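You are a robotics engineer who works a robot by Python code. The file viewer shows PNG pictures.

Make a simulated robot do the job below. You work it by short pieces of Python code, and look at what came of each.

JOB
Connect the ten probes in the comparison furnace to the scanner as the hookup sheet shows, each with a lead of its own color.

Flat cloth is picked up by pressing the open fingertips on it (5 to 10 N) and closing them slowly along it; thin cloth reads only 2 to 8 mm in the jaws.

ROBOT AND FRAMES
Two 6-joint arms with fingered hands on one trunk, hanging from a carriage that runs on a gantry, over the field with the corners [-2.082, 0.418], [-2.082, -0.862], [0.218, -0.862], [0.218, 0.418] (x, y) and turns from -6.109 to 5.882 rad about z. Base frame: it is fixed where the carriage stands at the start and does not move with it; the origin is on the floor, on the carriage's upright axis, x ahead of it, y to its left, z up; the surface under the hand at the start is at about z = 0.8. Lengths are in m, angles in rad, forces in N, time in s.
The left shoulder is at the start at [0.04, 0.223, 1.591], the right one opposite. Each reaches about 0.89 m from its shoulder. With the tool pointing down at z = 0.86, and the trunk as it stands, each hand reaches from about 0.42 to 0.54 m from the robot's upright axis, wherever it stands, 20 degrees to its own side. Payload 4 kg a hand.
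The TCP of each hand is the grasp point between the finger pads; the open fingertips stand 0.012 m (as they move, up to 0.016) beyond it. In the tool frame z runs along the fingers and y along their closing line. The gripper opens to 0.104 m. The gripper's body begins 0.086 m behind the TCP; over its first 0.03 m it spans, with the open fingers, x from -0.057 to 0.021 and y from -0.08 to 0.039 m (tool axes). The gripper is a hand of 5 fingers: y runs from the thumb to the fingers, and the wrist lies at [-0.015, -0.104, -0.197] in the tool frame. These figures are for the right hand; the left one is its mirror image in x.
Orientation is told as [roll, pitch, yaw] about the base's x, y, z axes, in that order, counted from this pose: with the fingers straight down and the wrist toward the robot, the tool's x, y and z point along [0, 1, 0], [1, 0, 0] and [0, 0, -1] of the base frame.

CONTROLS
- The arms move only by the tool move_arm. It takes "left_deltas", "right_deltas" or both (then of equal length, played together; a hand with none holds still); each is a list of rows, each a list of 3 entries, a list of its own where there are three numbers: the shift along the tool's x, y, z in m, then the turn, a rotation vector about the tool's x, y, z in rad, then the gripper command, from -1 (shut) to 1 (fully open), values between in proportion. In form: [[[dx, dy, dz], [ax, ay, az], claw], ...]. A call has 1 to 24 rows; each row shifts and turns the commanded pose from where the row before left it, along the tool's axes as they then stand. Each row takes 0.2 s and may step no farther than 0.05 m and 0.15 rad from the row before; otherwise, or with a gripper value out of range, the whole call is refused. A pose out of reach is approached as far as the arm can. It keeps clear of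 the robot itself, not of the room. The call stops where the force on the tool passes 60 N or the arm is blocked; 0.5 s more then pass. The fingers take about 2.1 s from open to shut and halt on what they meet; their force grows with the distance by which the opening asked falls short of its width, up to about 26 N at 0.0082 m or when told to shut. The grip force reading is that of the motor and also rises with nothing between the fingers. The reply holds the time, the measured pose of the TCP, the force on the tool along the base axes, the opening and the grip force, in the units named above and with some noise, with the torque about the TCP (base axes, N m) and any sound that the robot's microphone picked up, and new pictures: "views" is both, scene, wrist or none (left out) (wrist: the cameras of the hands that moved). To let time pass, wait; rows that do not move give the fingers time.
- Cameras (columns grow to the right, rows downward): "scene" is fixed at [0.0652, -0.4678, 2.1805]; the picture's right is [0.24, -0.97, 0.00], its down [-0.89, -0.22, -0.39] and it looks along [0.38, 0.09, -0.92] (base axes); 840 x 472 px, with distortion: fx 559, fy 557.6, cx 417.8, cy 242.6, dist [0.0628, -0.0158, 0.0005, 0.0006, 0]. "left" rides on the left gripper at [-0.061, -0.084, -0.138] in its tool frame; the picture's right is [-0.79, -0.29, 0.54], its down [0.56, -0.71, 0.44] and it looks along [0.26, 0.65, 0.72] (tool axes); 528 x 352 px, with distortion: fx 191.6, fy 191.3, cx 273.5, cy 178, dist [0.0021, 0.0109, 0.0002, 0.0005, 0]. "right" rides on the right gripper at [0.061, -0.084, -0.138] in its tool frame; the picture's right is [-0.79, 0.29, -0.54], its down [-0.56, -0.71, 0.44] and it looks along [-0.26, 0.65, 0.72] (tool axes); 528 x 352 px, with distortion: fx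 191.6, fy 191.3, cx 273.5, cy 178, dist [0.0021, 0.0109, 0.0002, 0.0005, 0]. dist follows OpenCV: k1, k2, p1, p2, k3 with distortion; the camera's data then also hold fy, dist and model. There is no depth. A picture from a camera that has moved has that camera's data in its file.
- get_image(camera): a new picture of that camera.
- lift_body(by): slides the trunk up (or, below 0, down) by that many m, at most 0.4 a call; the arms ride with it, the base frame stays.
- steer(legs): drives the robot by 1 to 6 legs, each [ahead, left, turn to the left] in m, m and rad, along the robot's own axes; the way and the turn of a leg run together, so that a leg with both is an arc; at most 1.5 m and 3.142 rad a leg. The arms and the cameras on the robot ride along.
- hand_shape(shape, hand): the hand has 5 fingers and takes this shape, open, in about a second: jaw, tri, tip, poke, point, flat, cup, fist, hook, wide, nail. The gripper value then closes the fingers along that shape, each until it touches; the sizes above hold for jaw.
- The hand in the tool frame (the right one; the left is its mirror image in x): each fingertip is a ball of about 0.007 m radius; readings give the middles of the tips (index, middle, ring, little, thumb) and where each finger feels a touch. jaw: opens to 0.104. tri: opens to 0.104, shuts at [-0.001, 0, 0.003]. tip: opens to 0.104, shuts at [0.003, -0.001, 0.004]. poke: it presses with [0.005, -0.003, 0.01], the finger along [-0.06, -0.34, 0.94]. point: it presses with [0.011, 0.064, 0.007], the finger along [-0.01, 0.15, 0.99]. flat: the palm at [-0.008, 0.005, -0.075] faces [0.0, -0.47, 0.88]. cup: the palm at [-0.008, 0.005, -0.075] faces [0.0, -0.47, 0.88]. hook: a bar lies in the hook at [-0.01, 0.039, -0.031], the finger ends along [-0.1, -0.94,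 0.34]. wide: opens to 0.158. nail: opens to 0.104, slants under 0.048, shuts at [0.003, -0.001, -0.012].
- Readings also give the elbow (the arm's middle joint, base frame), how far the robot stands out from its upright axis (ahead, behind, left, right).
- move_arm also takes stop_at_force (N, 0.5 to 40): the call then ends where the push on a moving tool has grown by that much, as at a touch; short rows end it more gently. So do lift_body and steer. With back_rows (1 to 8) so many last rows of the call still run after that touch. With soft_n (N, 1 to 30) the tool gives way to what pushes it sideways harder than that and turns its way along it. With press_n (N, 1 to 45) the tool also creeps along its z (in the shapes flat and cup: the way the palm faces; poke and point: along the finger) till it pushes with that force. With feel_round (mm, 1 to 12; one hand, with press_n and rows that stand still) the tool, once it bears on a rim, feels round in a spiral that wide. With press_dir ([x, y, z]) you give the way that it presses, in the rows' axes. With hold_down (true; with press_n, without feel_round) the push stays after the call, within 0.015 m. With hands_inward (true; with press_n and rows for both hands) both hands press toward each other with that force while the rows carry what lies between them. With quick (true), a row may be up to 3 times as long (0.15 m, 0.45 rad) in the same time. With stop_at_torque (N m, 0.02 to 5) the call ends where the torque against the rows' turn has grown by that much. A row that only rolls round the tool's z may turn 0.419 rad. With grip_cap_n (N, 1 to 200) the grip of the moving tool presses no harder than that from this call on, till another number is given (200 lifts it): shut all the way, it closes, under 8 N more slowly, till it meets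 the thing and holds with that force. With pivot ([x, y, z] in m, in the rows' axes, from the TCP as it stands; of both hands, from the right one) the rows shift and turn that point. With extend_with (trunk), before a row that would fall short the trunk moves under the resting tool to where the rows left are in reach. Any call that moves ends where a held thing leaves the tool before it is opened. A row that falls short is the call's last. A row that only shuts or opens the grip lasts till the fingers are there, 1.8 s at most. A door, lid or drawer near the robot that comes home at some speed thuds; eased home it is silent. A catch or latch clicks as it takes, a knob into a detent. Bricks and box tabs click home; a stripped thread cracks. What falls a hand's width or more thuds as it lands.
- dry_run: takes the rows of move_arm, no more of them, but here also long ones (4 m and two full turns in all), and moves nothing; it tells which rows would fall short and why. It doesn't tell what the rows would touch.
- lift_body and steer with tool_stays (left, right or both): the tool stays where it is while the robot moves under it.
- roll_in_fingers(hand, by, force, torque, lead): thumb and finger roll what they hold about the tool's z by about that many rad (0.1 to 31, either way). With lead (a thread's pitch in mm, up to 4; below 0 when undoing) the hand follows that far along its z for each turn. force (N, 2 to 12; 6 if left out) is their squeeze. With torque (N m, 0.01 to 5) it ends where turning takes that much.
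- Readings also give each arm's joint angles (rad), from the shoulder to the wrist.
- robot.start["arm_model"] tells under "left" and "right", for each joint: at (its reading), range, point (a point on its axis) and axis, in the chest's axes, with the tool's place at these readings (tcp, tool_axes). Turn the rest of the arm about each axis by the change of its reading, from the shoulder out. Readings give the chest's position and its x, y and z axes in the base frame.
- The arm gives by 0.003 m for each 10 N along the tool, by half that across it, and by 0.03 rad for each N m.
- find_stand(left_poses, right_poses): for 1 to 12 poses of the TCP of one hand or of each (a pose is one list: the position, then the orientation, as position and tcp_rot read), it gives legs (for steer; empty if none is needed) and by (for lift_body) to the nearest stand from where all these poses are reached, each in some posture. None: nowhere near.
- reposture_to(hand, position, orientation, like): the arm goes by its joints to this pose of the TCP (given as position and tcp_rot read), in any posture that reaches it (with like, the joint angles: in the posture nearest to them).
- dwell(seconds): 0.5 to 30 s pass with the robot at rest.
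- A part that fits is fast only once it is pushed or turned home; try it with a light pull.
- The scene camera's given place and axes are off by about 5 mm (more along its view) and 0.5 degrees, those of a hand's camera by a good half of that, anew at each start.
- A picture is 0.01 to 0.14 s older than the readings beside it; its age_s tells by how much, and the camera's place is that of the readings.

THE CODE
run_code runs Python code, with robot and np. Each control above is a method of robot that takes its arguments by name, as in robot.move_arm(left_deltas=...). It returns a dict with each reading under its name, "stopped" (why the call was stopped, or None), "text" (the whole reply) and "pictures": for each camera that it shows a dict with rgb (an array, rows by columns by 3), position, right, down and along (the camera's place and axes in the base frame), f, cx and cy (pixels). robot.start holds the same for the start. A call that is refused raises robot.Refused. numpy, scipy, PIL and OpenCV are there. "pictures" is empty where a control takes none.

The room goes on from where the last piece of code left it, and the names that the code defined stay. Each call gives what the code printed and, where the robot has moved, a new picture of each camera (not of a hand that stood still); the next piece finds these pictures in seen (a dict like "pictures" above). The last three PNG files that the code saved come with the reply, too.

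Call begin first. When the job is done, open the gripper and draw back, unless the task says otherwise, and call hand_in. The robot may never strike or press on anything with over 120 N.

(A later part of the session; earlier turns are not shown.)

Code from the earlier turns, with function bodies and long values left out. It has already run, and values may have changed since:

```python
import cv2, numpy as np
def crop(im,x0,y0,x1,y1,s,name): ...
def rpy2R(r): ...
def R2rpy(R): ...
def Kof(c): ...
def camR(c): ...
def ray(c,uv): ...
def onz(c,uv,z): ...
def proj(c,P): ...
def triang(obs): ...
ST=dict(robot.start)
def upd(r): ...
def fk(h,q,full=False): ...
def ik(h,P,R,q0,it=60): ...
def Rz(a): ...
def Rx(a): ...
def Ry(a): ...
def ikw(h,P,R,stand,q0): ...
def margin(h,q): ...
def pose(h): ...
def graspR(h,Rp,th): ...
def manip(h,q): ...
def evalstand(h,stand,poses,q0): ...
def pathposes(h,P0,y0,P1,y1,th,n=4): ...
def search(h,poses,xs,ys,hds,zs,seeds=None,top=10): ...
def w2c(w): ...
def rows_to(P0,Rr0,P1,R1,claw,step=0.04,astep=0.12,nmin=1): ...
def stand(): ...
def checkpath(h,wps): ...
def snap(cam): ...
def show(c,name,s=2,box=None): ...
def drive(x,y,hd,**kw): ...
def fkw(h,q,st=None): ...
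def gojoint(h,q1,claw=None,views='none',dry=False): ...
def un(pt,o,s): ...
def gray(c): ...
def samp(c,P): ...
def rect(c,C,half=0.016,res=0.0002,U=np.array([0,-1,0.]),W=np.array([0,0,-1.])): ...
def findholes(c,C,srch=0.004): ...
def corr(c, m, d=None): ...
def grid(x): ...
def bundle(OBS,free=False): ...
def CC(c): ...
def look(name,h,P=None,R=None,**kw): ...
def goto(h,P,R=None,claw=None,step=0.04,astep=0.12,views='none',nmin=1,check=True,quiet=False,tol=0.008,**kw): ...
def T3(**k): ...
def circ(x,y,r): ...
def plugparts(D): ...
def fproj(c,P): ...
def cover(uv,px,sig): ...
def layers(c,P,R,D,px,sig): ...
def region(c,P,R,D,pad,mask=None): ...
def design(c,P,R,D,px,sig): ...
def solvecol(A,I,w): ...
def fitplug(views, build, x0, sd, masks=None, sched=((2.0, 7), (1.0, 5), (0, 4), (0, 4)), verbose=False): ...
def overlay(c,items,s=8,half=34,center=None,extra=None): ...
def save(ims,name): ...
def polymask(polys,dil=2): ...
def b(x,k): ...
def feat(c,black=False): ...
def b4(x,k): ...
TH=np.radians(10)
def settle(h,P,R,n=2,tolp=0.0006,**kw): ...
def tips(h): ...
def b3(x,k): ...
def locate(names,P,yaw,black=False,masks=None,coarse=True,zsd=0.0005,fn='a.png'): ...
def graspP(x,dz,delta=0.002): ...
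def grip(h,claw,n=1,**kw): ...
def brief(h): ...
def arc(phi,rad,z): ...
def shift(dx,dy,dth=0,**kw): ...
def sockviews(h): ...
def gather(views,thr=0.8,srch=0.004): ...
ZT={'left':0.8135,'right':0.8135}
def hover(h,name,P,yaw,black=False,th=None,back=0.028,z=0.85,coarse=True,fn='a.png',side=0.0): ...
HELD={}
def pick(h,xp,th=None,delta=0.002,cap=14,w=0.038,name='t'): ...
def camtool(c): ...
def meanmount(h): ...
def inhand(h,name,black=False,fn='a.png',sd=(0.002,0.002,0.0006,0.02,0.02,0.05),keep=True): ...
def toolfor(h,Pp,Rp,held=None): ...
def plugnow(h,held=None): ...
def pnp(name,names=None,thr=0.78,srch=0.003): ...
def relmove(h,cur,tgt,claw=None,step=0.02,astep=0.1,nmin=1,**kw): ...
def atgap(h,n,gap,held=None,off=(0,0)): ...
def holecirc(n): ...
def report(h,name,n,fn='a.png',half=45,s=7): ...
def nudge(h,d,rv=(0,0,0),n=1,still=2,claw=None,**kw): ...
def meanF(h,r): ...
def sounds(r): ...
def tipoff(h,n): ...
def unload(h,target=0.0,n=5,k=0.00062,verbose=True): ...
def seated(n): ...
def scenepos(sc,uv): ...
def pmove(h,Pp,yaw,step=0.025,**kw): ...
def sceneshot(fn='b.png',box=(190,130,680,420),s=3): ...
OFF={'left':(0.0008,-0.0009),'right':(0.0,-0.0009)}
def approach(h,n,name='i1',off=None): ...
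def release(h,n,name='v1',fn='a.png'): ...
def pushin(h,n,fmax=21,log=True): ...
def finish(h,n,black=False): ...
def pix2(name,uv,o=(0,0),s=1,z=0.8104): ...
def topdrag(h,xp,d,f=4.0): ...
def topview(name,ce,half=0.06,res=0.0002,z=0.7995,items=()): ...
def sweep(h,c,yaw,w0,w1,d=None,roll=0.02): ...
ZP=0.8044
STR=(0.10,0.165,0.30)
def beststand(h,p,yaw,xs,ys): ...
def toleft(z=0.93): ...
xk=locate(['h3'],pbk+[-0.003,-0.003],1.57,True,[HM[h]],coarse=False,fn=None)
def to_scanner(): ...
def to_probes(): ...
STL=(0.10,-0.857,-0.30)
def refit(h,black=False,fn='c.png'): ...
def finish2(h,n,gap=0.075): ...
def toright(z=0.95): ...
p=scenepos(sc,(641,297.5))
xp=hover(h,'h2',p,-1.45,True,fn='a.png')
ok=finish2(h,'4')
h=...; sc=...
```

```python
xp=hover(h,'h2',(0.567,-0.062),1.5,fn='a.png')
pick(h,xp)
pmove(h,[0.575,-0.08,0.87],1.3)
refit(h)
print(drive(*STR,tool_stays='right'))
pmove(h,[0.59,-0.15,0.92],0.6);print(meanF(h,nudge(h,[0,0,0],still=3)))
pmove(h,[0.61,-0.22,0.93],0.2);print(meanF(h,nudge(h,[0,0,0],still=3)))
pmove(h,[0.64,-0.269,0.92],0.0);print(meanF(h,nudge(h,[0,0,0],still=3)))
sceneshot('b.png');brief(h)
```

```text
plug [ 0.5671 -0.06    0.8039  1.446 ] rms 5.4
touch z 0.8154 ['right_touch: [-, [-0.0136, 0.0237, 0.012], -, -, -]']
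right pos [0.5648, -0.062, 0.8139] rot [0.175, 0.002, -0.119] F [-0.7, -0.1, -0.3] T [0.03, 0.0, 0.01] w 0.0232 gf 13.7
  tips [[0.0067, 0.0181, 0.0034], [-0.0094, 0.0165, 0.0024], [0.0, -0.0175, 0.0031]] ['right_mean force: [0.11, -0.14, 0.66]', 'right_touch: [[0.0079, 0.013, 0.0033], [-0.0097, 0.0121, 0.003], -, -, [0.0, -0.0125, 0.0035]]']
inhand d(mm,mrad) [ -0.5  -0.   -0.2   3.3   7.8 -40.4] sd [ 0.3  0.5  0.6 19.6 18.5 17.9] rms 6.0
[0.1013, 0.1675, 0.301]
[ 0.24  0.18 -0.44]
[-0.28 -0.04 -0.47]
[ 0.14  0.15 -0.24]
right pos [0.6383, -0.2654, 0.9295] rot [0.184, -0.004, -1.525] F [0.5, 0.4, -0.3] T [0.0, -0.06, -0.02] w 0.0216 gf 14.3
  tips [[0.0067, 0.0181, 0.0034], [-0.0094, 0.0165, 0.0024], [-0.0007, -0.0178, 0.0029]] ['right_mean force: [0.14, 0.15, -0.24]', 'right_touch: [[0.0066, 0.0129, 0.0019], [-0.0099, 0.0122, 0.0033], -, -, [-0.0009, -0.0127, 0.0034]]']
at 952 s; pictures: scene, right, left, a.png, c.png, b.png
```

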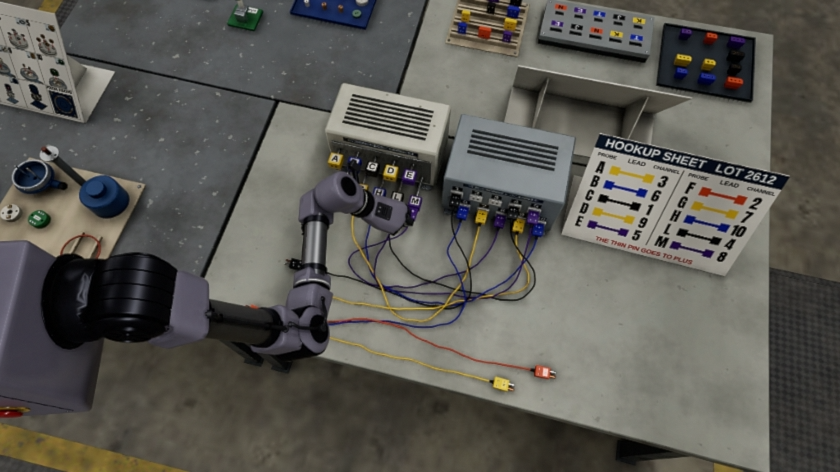

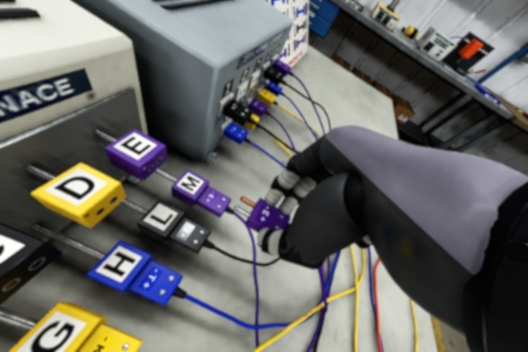

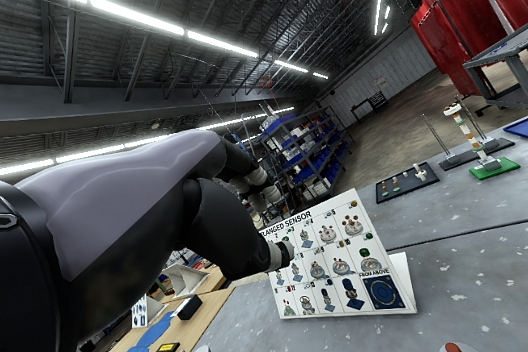

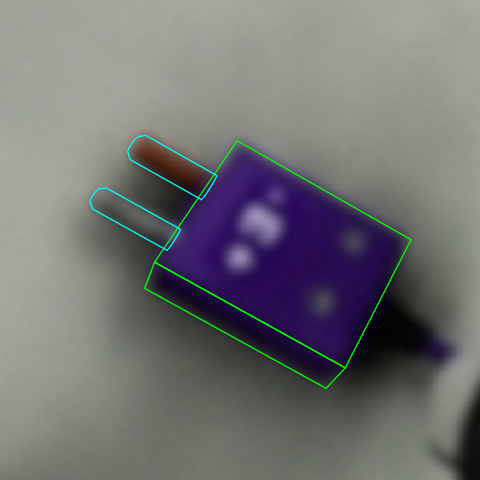

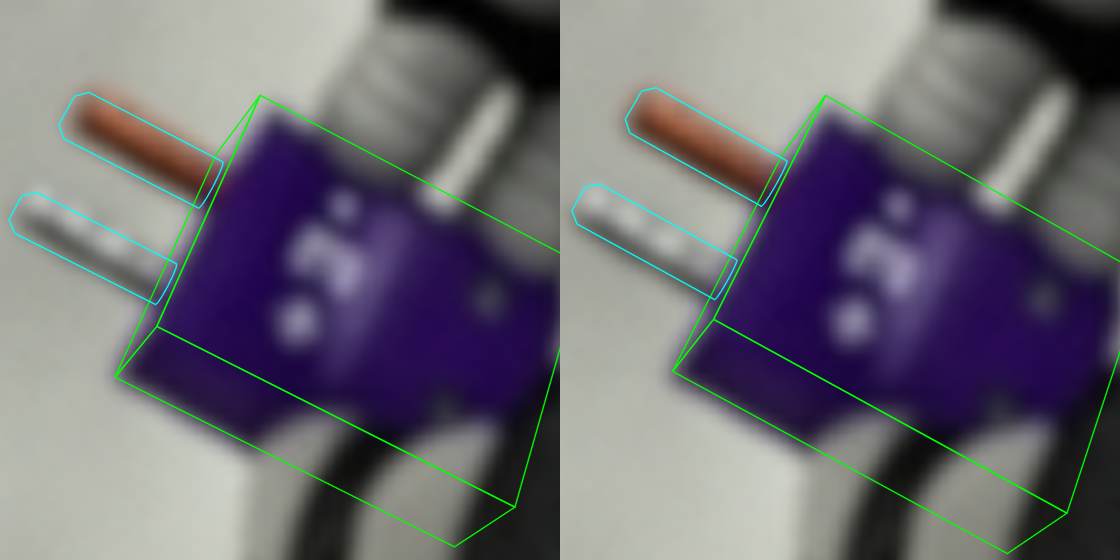

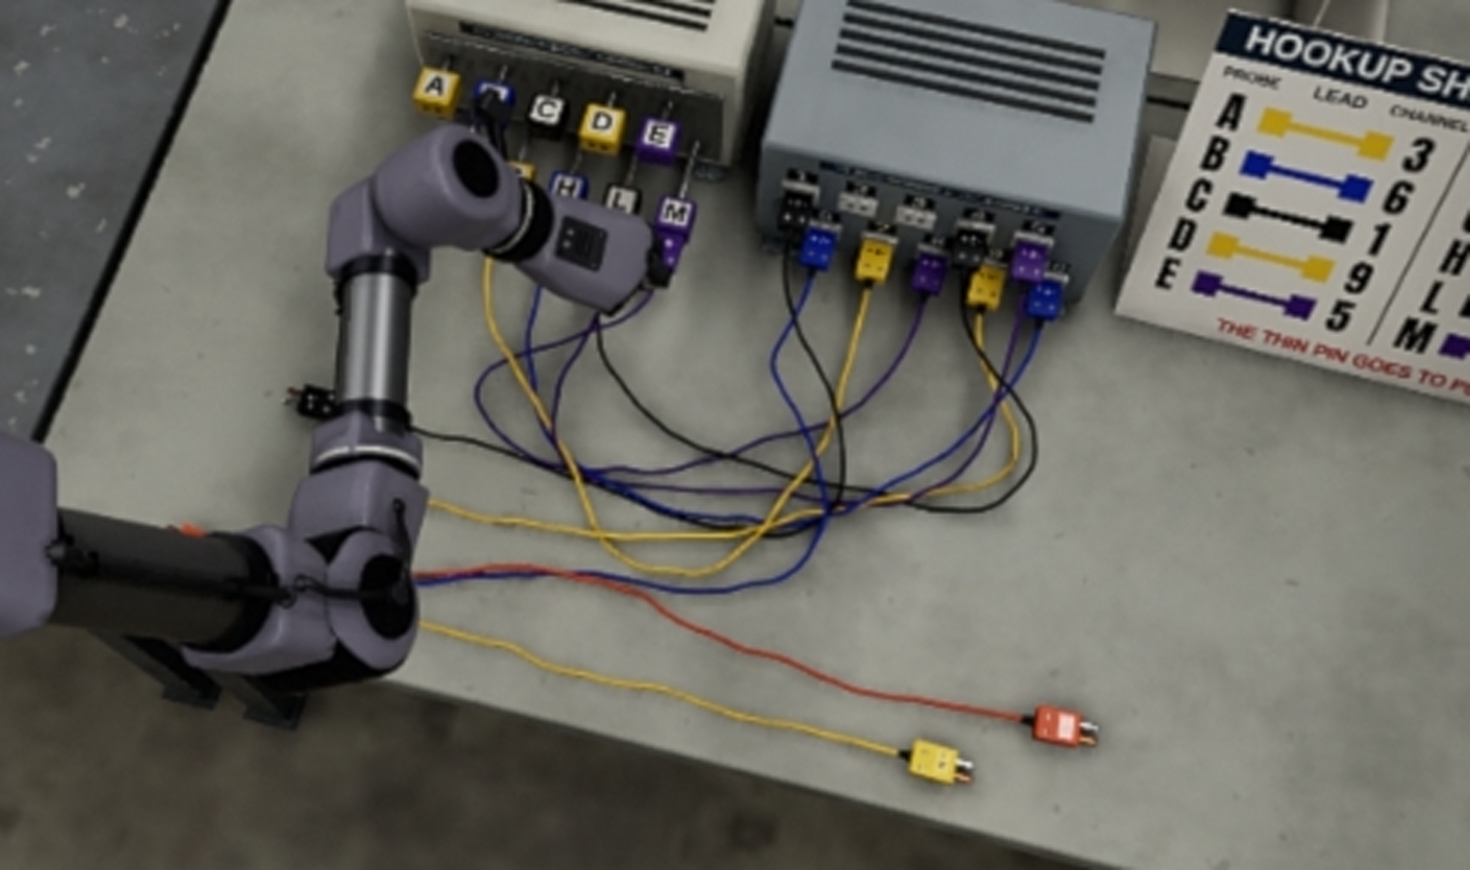

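```python
ok=finish2(h,'E')
if ok:
    toleft(0.95)
    print(drive(0.02,0.165,0.3))
    xp=hover(h,'h2',xk,xk[3],True,fn='b.png')
```

```text
pnp ['D'] [ 1.   0.2  0.2  0.1 -0.7  0.2] res 0.07
tip-socket mm [-73.5  -0.3  -0.6] rot mrad [-2. -3.  1.] reading-pnp [-0.6  0.   0.4]
pnp ['D'] [ 0.3  0.1  0.   0.1 -0.3  0.1] res 0.04
tip-socket mm [-45.4  -1.   -1.2] rot mrad [ 6. -1.  1.] reading-pnp [0.4 0.1 0.5]
at gap [-4.2 -1.1 -1.6]
[-3.3 -0.4 -1.3] [-0.3 -0.2 -0.1] 
[-0.6 -0.5  0.5] [ 0.2 -0.  -0.1] 
[ 1.3 -1.5 -0.9] [-1.  -0.4 -0.5] 
[ 2.4 -1.1 -0.5] [-1.6 -1.1 -1.5] 
[ 4.9 -2.2 -1.7] [-3.2 -0.6 -0.5] 
[ 7.  -2.8 -0.7] [-3.5 -0.9 -0.4] 
[ 7.2 -1.4 -1.1] [-3.  -0.4 -0.4] 
[ 9.5 -1.5 -1.7] [-5.4 -0.6  0.4] 
[10.  -1.7 -2.4] [-7.6 -0.5  1.4] 
[11.7 -3.  -2.1] [-9.2  0.3  2.3] 
[12.  -3.2 -2.7] [-11.4   0.4   2.5] 
[14.4 -1.6 -1.5] [-9.8  0.2  1.7] ['heard: snap']
[15.7 -4.  -0.7] [-10.9   0.1   1.7] 
[16.  -4.4 -0.9] [-13.1  -0.3   2.5] 
seated True
rest [14.4 -1.7 -0.9] pull [ 4.43  0.73 -1.25] [14.2 -1.7 -0.7] []
pnp ['D'] [ 0.1  0.1  0.   0.1 -0.2  0.1] res 0.03
[0.0228, 0.1611, 0.299]
plug [ 0.5021 -0.0346  0.8029  1.5489] rms 7.8
at 992 s; pictures: scene, right, left, a.png, b.png
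```

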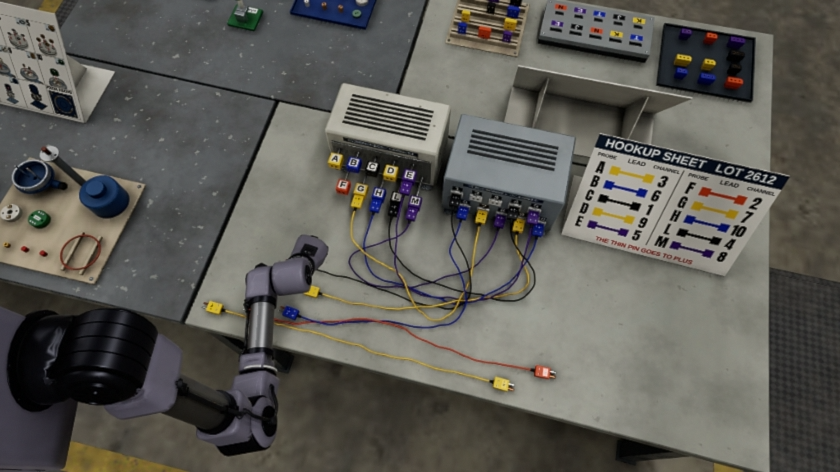

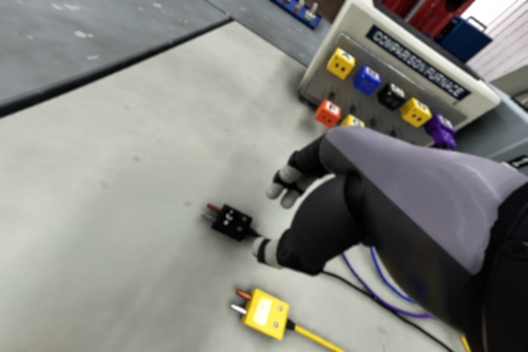

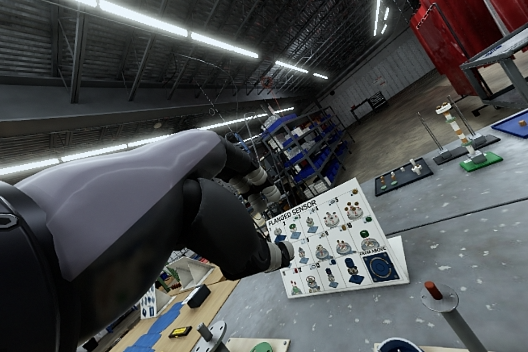

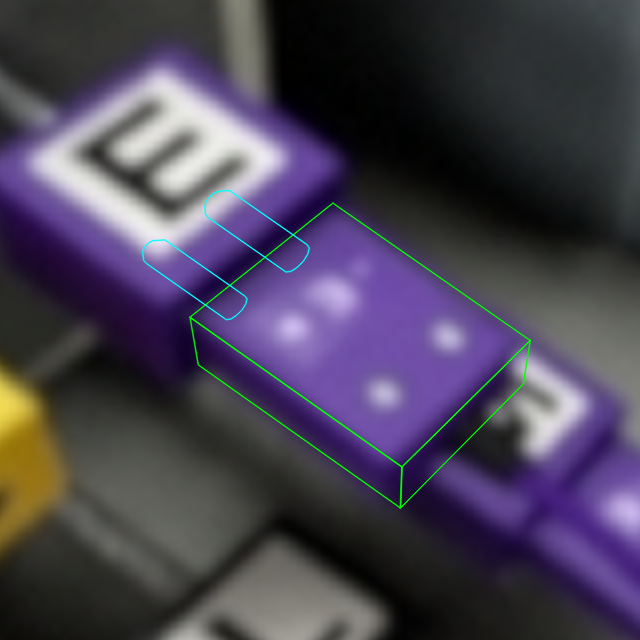

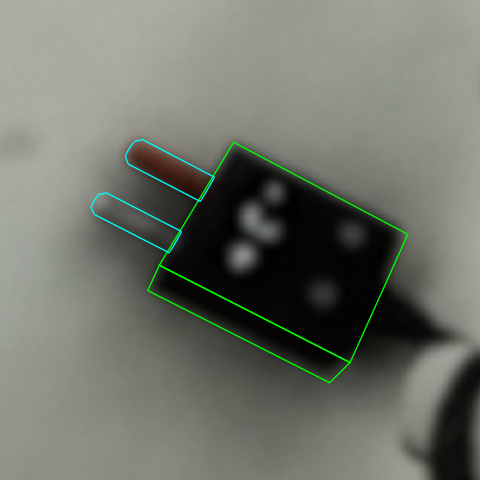

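```python
pick(h,xp)
pmove(h,[0.515,-0.05,0.87],1.4)
refit(h,True)
pmove(h,[0.52,-0.12,0.92],0.7)
print(drive(*STR))
pmove(h,[0.64,-0.169,0.92],0.0);F=meanF(h,nudge(h,[0,0,0],still=3));print(F)
assert np.linalg.norm(F)<1.5
ok=finish2(h,'C')
if ok:
    toleft(0.95)
    print(drive(-0.03,0.165,0.3))
    sc=snap('scene')
    xp=hover(h,'h2',(0.443,-0.094),1.5,fn='b.png')
```

```text
touch z 0.8141 ['right_touch: [-, [-0.0142, 0.0248, 0.012], -, -, -]']
right pos [0.5027, -0.0356, 0.8141] rot [0.181, 0.002, -0.023] F [1.3, 1.0, 1.3] T [0.0, -0.05, -0.02] w 0.0221 gf 13.9
  tips [[0.007, 0.0173, 0.0041], [-0.0098, 0.0169, 0.0044], [0.0002, -0.018, 0.0018]] ['right_mean force: [0.3, -0.18, 1.29]', 'right_touch: [[0.0069, 0.0135, 0.0034], [-0.0113, 0.0131, 0.0053], -, -, [0.0, -0.0134, 0.0038]]']
inhand d(mm,mrad) [ 0.2 -3.1 -0.2  3.8 27.3 -5.9] sd [ 0.2  0.4  0.6 19.4 16.8 13. ] rms 8.2
[0.095, 0.1634, 0.301]
[ 0.06 -0.09 -0.47]
pnp ['A', 'B', 'D'] [ 0.1 -0.5  0.2 -0.6 -0.2 -0. ] res 0.13
tip-socket mm [-75.4  -0.4  -0.3] rot mrad [-5. -8.  1.] reading-pnp [ 0.3 -0.   0.2]
pnp ['A'] [ 0.6  0.   0.1  0.  -0.5 -0. ] res 0.05
tip-socket mm [-43.6  -0.7  -1.3] rot mrad [-2.  1. -4.] reading-pnp [ 0.4  0.1 -0.3]
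at gap [-5.8  0.6 -1. ]
[-4.2 -1.3  0.1] [ 0.4 -0.5 -0.3] 
[-0.5 -0.4 -0.3] [ 0.3 -0.3 -0.6] 
[-0.1 -0.7 -0.2] [-1.8  0.1 -0.1] 
[ 0.  -0.6 -0.2] [-3.8 -0.5  0.2] 
[ 1.7 -0.6 -2.7] [-7.5  0.3  1.6] 
feel [11.6 -4.5 -1.5] [-4.38 -0.62  0.31] ['the right tool went since the first touch: [0.0104, -0.0033, -0.0003]', 'stopped in row 4 (right hand): it sank and bears again, or is held from two sides; the commanded pose is now the measured one']
[11.4 -4.4 -1.4] [-7.9  0.3  1.9] 
[11.9 -3.9 -2.2] [-11.6   0.7   3.4] 
[15.3 -3.3 -1.6] [-10.3   0.9   1.9] ['heard: snap']
[16.1 -2.7 -1.6] [-10.7   1.2   1.2] 
[16.4 -2.8 -1.6] [-12.4   0.    1.3] 
seated True
rest [14.4 -3.5 -2. ] pull [ 2.9  -1.8  -1.18] [14.3 -3.5 -1.6] []
pnp ['A', 'B'] [ 0.4 -0.1  0.  -0.1 -0.4  0.1] res 0.15
[-0.0275, 0.1656, 0.302]
plug [ 0.442  -0.0951  0.8042  1.5511] rms 4.3
at 1052 s; pictures: scene, right, left, c.png, a.png, b.png
```

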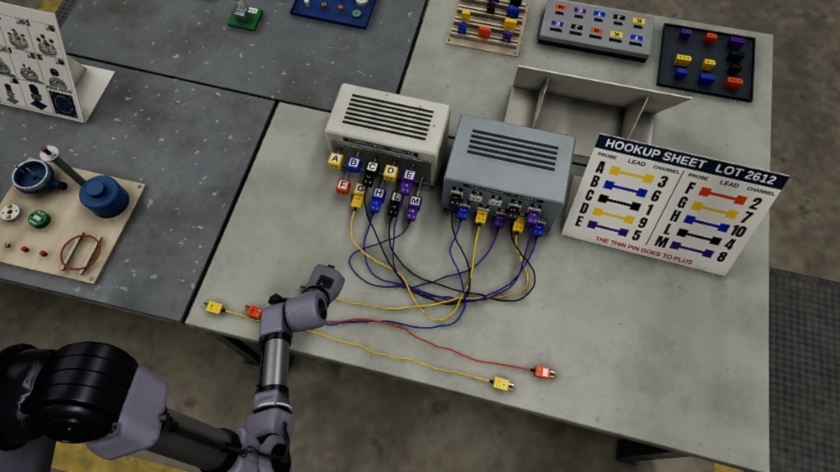

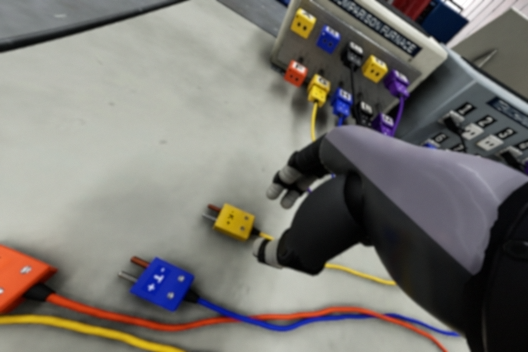

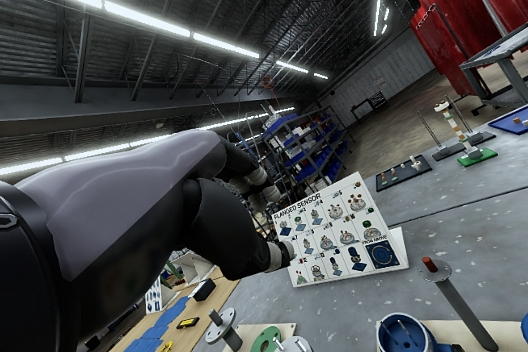

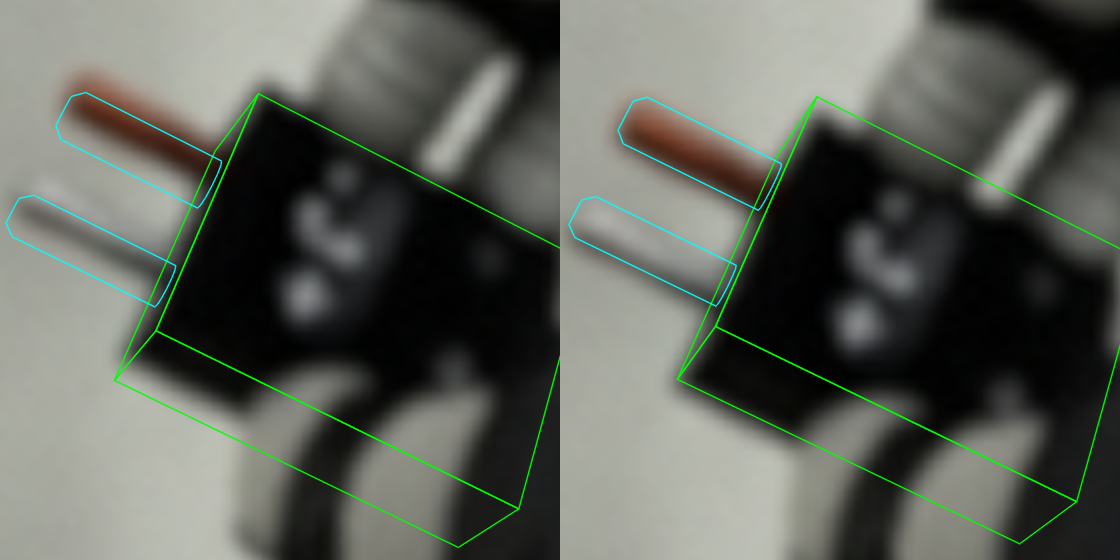

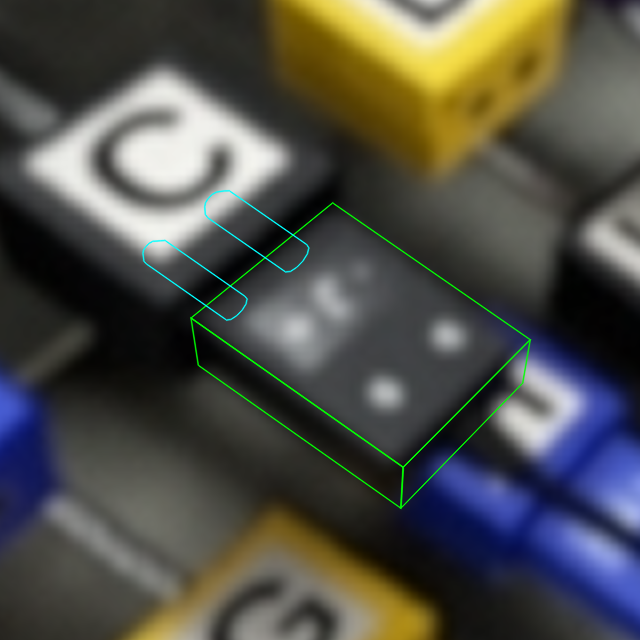

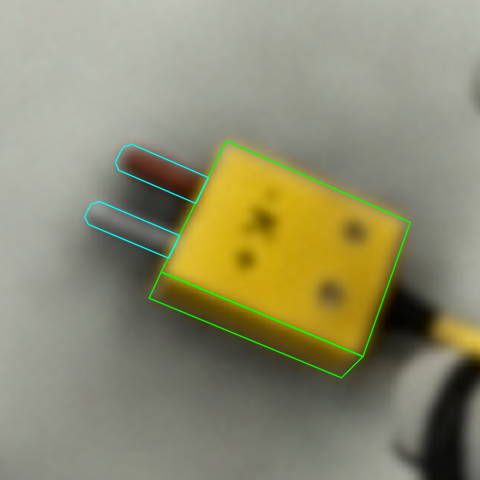

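```python
OFF['right']=(-0.0012,-0.0011)
pick(h,xp)
pmove(h,[0.455,-0.11,0.87],1.4)
refit(h)
pmove(h,[0.47,-0.17,0.92],0.7)
print(drive(*STR))
pmove(h,[0.64,-0.219,0.92],0.0);F=meanF(h,nudge(h,[0,0,0],still=3));print(F)
assert np.linalg.norm(F)<1.5
ok=finish2(h,'D')
if ok:
    toleft(0.95)
    print(drive(-0.1,0.2,0.3))
    sc=sceneshot('b.png')
    xp=hover(h,'h2',(0.378,-0.06),1.45,fn=None)
    save([topview('h2',xp,half=0.07,items=[xp])],'c.png')
```

```text
touch z 0.8152 ['right_touch: [-, [-0.0142, 0.0238, 0.0129], -, -, -]']
right pos [0.4426, -0.0963, 0.8143] rot [0.173, 0.006, -0.015] F [0.8, -0.2, -0.1] T [0.0, 0.01, -0.02] w 0.021 gf 14.3
  tips [[0.0071, 0.0174, 0.0036], [-0.0093, 0.017, 0.0029], [-0.0005, -0.0175, 0.0035]] ['right_mean force: [0.13, -0.21, 0.11]', 'right_touch: [[0.0068, 0.012, 0.0034], [-0.0098, 0.0127, 0.0023], -, -, [-0.0006, -0.0128, 0.0034]]']
Traceback (most recent call last):
  File "code71", line 4, in <module>
    pmove(h,[0.455,-0.11,0.87],1.4)
    ~~~~~^^^^^^^^^^^^^^^^^^^^^^^^^^
  File "code37", line 2, in pmove
    def pmove(h,Pp,yaw,step=0.025,**kw): return goto(h,*toolfor(h,Pp,Rz(yaw)),step=step,**kw)
                                                ~~~~^^^^^^^^^^^^^^^^^^^^^^^^^^^^^^^^^^^^^^^^^
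  File "code15", line 17, in goto
    if not quiet: raise Exception('STOPPED '+str(r['stopped'])+'\n'+r['text'])
                  ^^^^^^^^^^^^^^^^^^^^^^^^^^^^^^^^^^^^^^^^^^^^^^^^^^^^^^^^^^^^
Exception: STOPPED stopped in row 1 (right hand): the held thing left the tool; the commanded pose is now the measured one
time: 1060.2
left_position: [0.4, 0.6468, 1.2116]
left_tcp_rot: [0.003, -0.767, 0.35]
left_ft_force: [-0.8, 0.3, 0.2]
left_ft_torque: [-0.02, -0.02, 0.01]
left_grip_width: 0.0377
left_grip_force: 0.0
left_shape: tri
left_fingertips: [[-0.008, 0.0256, 0.0046], [0.0105, 0.0261, 0.0037], [0.0257, -0.0069, -0.0553], [0.0415, -0.01, -0.0618], [0.0003, -0.0271, 0.0029]]
left_joint angles: [-0.002, 0.288, 0.0, 2.206, -0.009, -0.801, 0.297]
left_elbow: [-0.0583, 0.4958, 1.1077]
right_position: [0.4411, -0.0964, 0.8432]
right_tcp_rot: [0.172, 0.006, -0.013]
right_ft_force: [0.3, 1.2, -0.2]
right_ft_torque: [-0.03, 0.0, 0.01]
right_grip_width: 0.0
right_grip_force: 2.5
right_shape: tri
right_fingertips: [[0.0065, 0.0062, 0.0038], [-0.01, 0.0052, 0.0036], [-0.0267, -0.0074, -0.0557], [-0.0421, -0.0084, -0.0624], [0.0003, -0.0069, 0.0028]]
right_joint angles: [-0.353, 0.37, 0.0, 1.695, 0.229, -0.682, 0.489]
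right_elbow: [0.037, -0.175, 1.1288]
right joints allow a turn about the tool's z of: [2.793, -2.967]
trunk travel left (down, up): [-0.613, 0.187]
robot x, y, heading: [-0.0276, 0.1684, 0.298]
stands out: [0.583, 0.105, 0.391, 0.471]
chest position: [-0.0264, 0.169, 1.439]
chest axes: [[0.9557, 0.2943, 0.0], [-0.2943, 0.9557, 0.0001], [0.0, -0.0001, 1.0]]
stopped in row 1 (right hand): the held thing left the tool; the commanded pose is now the measured one
at 1060 s; pictures: scene, right
```

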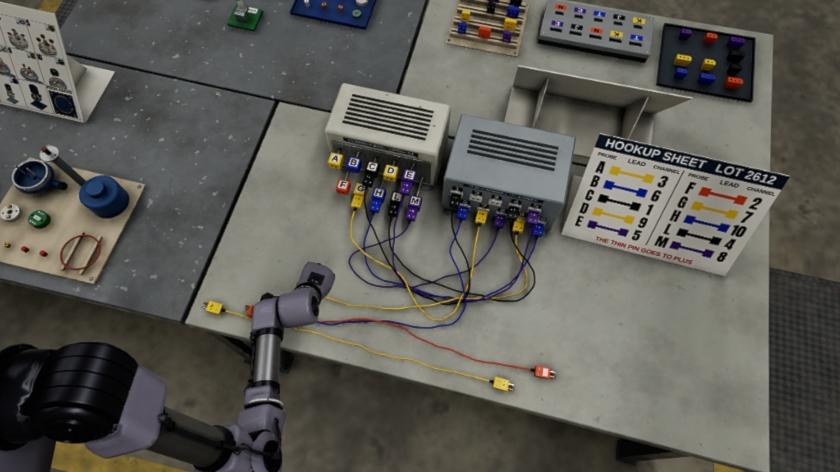

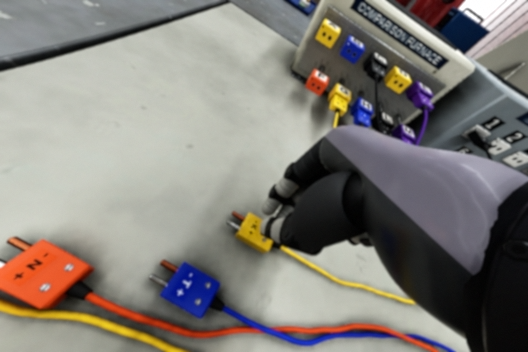

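```python
def pick(h,xp,th=None,delta=0.002,cap=14,w=0.038):
    th=(np.radians(5) if h=='right' else np.radians(7)) if th is None else th
    Rg=graspR(h,Rz(xp[3]),th)
    goto(h,graspP(xp,0.835,delta),Rg,claw=w2c(w),step=0.015)
    goto(h,graspP(xp,0.826,delta),Rg,step=0.005,stop_at_force=3)
    settle(h,graspP(xp,0.826,delta),Rg)
    r=goto(h,graspP(xp,0.806,delta),Rg,step=0.002,stop_at_force=2.0,quiet=True)
    z=pose(h)[0][2];print('touch z',z,[l for l in r['text'].split('\n') if l.startswith(h+'_touch')])
    if z>ZT[h]+0.002: raise Exception('touched high')
    for i in range(4):
        F=meanF(h,nudge(h,[0,0,0],still=3))
        if F[2]>1.8: break
        nudge(h,[0,0,-0.0006],still=1)
    grip(h,-1,2,grip_cap_n=cap);brief(h)
    P,R=pose(h);P[2]=0.5*P[2]+0.5*(0.8138-(np.radians(10)-th)*0.0125)
    HELD[h]=(R.T@(np.array([xp[0],xp[1],ZP])-P),R.T@Rz(xp[3]))
    goto(h,P+[0,0,0.01],R,step=0.003);goto(h,P+[0,0,0.03],R,step=0.01)
    if ST[h+'_grip_width']<0.015: raise Exception('lost')
grip(h,w2c(0.038),2)
xp=hover(h,'h2',xp,xp[3],fn='a.png')
pick(h,xp)
pmove(h,[0.455,-0.11,0.87],1.4)
refit(h);brief(h)
```

```text
plug [ 0.4397 -0.0962  0.8044  1.4857] rms 4.4
touch z 0.8132 ['right_touch: [-, [-0.0142, 0.0236, 0.0117], -, -, -]']
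right pos [0.441, -0.0978, 0.8129] rot [0.083, -0.002, -0.077] F [-0.4, -0.7, 1.2] T [0.0, 0.0, -0.03] w 0.0188 gf 13.6
  tips [[0.0068, 0.0151, 0.0034], [-0.0096, 0.0166, 0.0028], [-0.0006, -0.0207, 0.0033]] ['right_mean force: [0.39, -0.21, 1.99]', 'right_touch: [[0.0068, 0.0105, 0.0044], [-0.01, 0.0113, 0.0036], -, -, [0.0002, -0.015, 0.0026]]']
inhand d(mm,mrad) [ 0.9 -0.6 -0.3 -2.4 12.6 10. ] sd [ 0.3  0.4  0.6 19.2 17.2 15.8] rms 3.4
right pos [0.4555, -0.112, 0.8794] rot [0.082, 0.0, -0.166] F [0.4, 0.2, 0.0] T [0.01, -0.02, -0.01] w 0.0175 gf 13.8
  tips [[0.0073, 0.0151, 0.0048], [-0.0107, 0.0162, 0.0036], [-0.0003, -0.0191, 0.0029]] ['right_mean force: [0.19, 0.17, -0.05]', 'right_touch: [[0.0069, 0.0111, 0.0048], [-0.0097, 0.0113, 0.0043], -, -, [0.0001, -0.0139, 0.0033]]']
at 1074 s; pictures: scene, right, a.png, c.png
```

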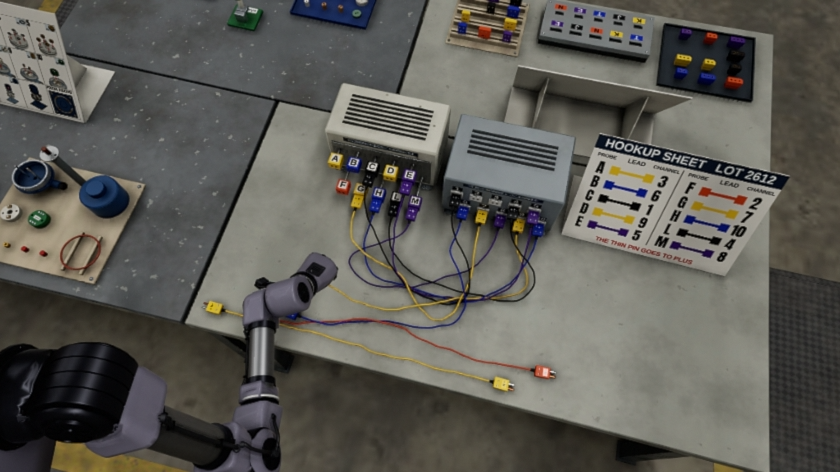

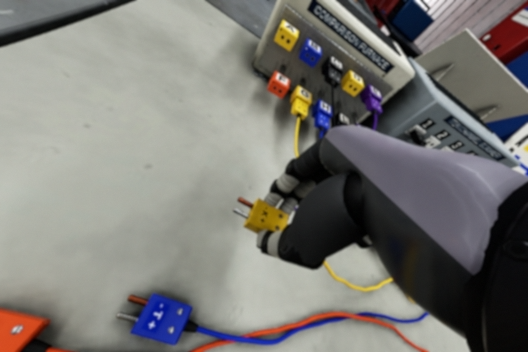

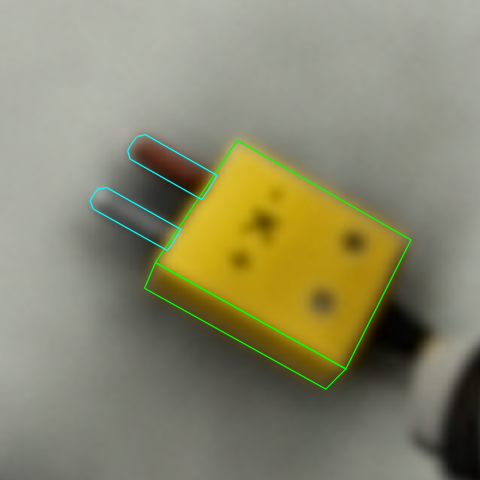

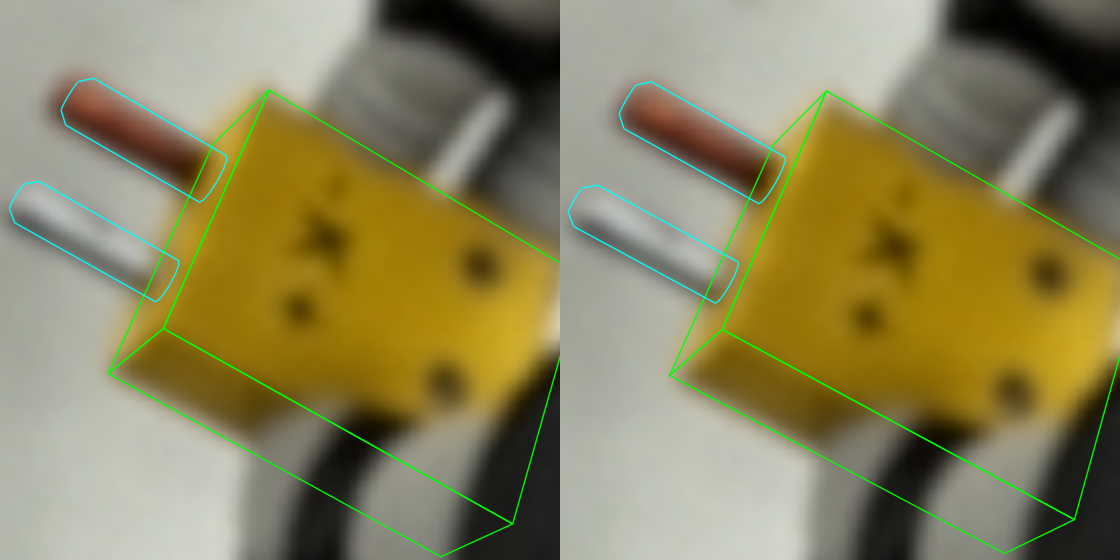

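```python
pmove(h,[0.47,-0.17,0.92],0.7)
print(drive(*STR))
pmove(h,[0.64,-0.219,0.92],0.0);F=meanF(h,nudge(h,[0,0,0],still=3));print(F)
assert np.linalg.norm(F)<1.5
ok=finish2(h,'D')
if ok:
    toleft(0.95)
    print(drive(-0.1,0.2,0.3))
    sc=sceneshot('b.png')
    xp=hover(h,'h2',(0.378,-0.06),1.45,fn=None)
    save([topview('h2',xp,half=0.07,items=[xp])],'c.png')
```

```text
[0.0988, 0.1634, 0.3]
[ 0.05  0.14 -0.1 ]
pnp ['D'] [-0.1  0.2 -0.1  0.3  0.1  0.1] res 0.05
tip-socket mm [-74.7   0.2   1.2] rot mrad [ 3. -5. -0.] reading-pnp [-0.   0.4  0.3]
pnp: no holes
tip-socket mm [-45.1  -0.9  -2.3] rot mrad [-7.  0.  1.] reading-pnp [-0.1 -0.5  0.6]
at gap [-3.9 -1.4 -1. ]
[-2.1 -4.6 -2.1] [-0.1  0.2 -0.4] 
[ 1.2 -2.2 -1. ] [-0.1  0.1 -0.4] 
[ 1.4 -2.1 -1.6] [-2.   1.2 -0.2] 
[ 4.1 -0.9 -0.5] [-2.   1.  -0.4] 
[ 5.5 -2.2 -1.7] [-3.4  0.7 -0.4] 
[ 7.2 -2.2 -0.7] [-3.4  0.4 -0.6] 
[ 7.5 -1.5 -0.8] [-5.2  1.3  0. ] 
[ 9.1 -2.4 -0.8] [-7.4  2.1  2.1] 
[ 9.7 -2.5 -2.3] [-9.2  1.6  2. ] 
[11.6 -1.4 -1.5] [-9.2 -0.3  0.2] 
[13.9 -0.3 -0.9] [-9.6  0.1  1. ] ['heard: snap']
[14.3 -0.4 -0.8] [-9.2  1.2  0.2] 
[15.2 -0.7 -2.8] [-12.    0.9   1.6] 
seated True
rest [14.8 -0.7 -1. ] pull [ 2.34 -1.31 -0.6 ] [14.5 -0.6 -0.6] []
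pnp ['B'] [ 0.1  0.3  0.   0.4 -0.1  0.2] res 0.03
[-0.0947, 0.201, 0.291]
plug [ 0.3761 -0.0627  0.8041  1.4531] rms 4.8
at 1125 s; pictures: scene, right, left, a.png, b.png, c.png
```

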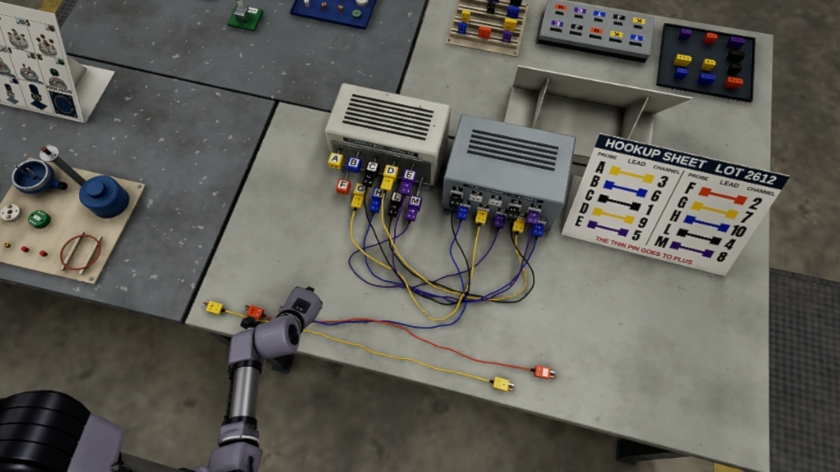

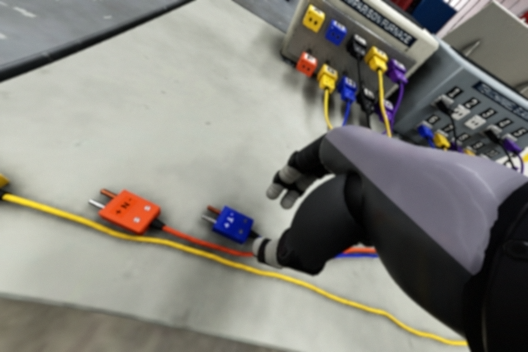

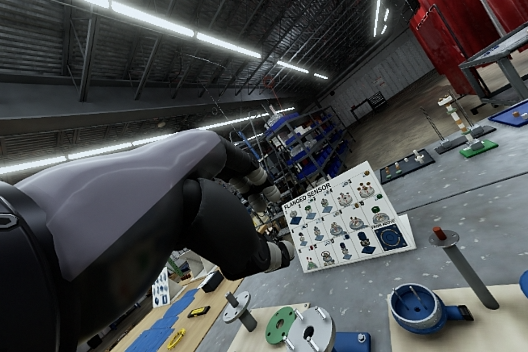

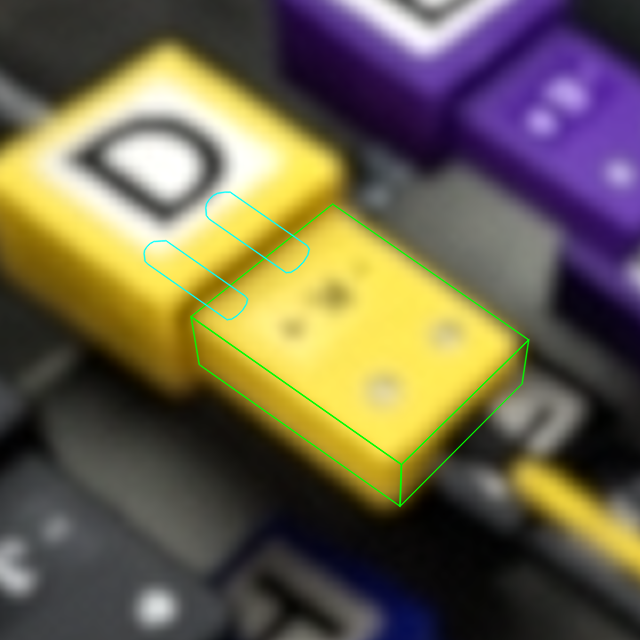

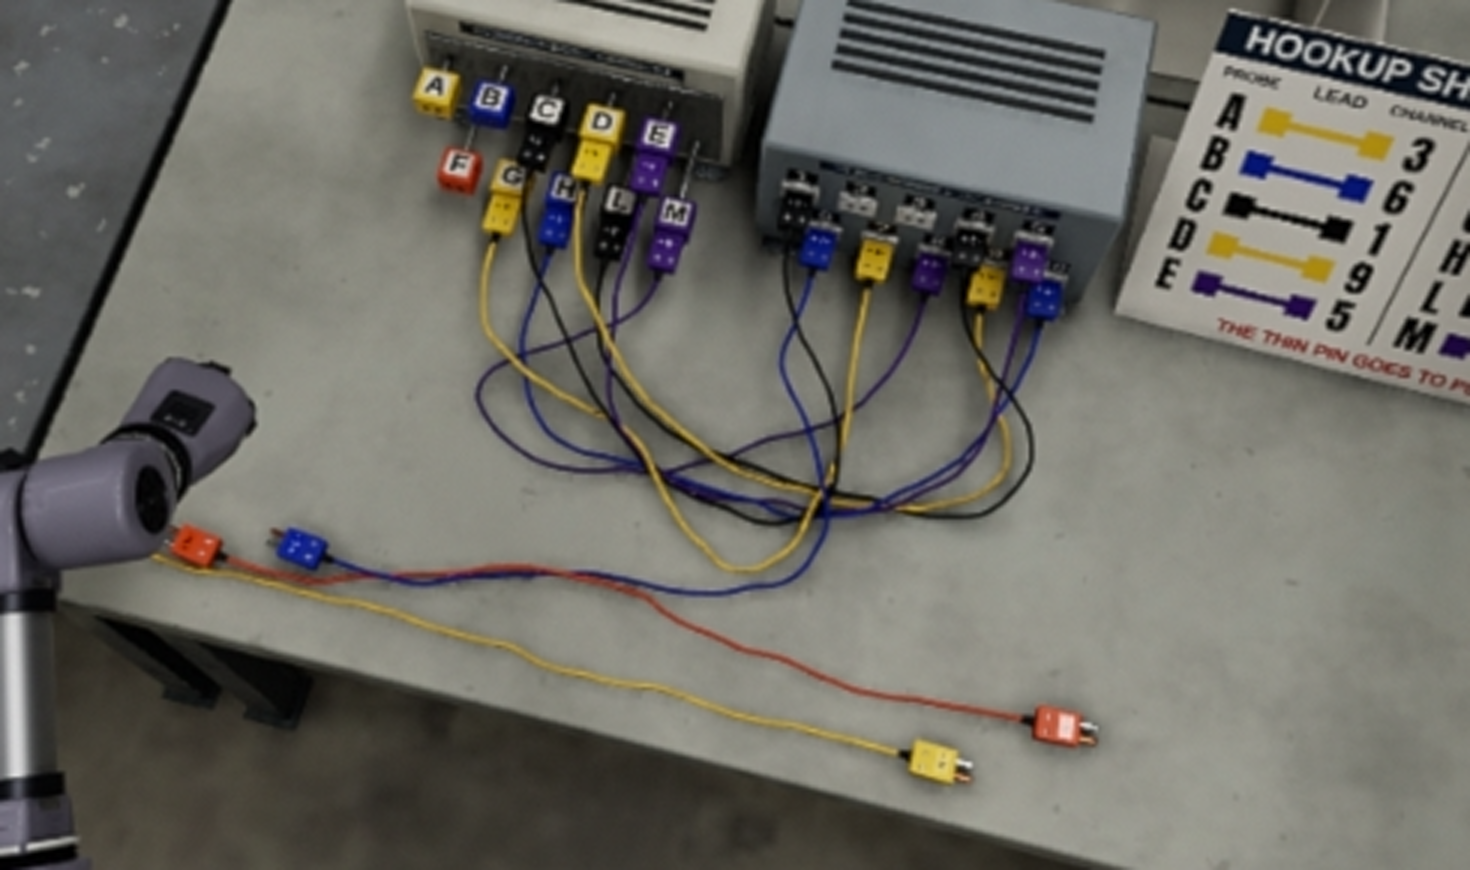

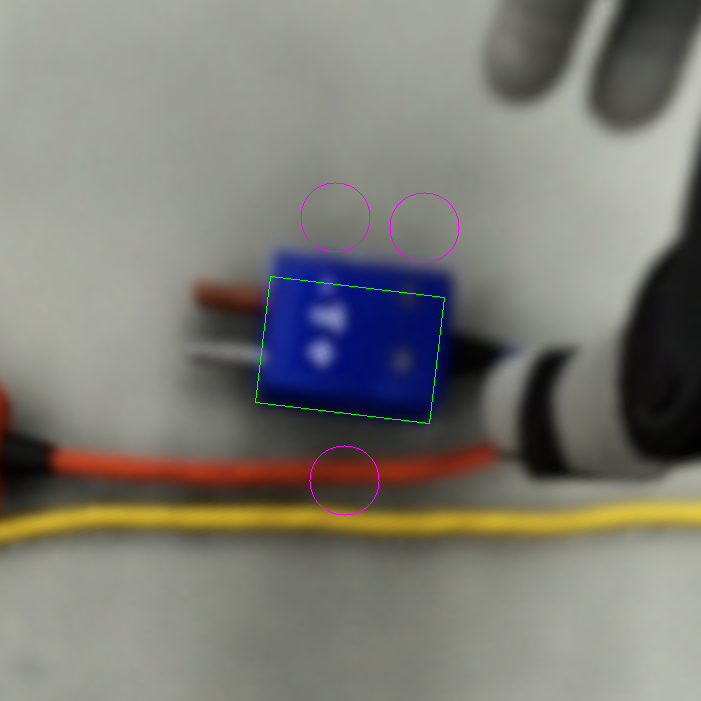

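```python
def thumbpush(h,xp,d=0.03,w=0.06):
    Rp=Rz(xp[3]);side=Rp[:,1] if h=='right' else -Rp[:,1]   # the thumb's side
    Rg=graspR(h,Rp,np.radians(2))
    c=np.array([xp[0],xp[1],0])+side*(0.0127+0.012)-side*(w/2+0.007)
    goto(h,c+[0,0,0.85],Rg,claw=w2c(w));grip(h,w2c(w),1)
    goto(h,c+[0,0,0.83],Rg,step=0.005,stop_at_force=2);settle(h,c+[0,0,0.83],Rg)
    r=goto(h,c+[0,0,0.8172],Rg,step=0.002,stop_at_force=2,quiet=True);print(pose(h)[0],sounds(r))
    r=nudge(h,-side*(d+0.005),n=10,stop_at_force=4);print(sounds(r))
    nudge(h,side*0.003)
    P,R=pose(h);goto(h,P+[0,0,0.025],R,step=0.005)
    return np.array(xp[:2])-side[:2]*d
p=thumbpush(h,xp)
xp=hover(h,'h2',p,xp[3]-0.15,fn='a.png')
save([topview('h2',xp,half=0.07,items=[xp])],'c.png')
```

```text
[ 0.3884 -0.0635  0.8179] []
[]
plug [ 0.4082 -0.0665  0.8041  1.1693] rms 4.6
at 1137 s; pictures: scene, right, a.png, c.png
```

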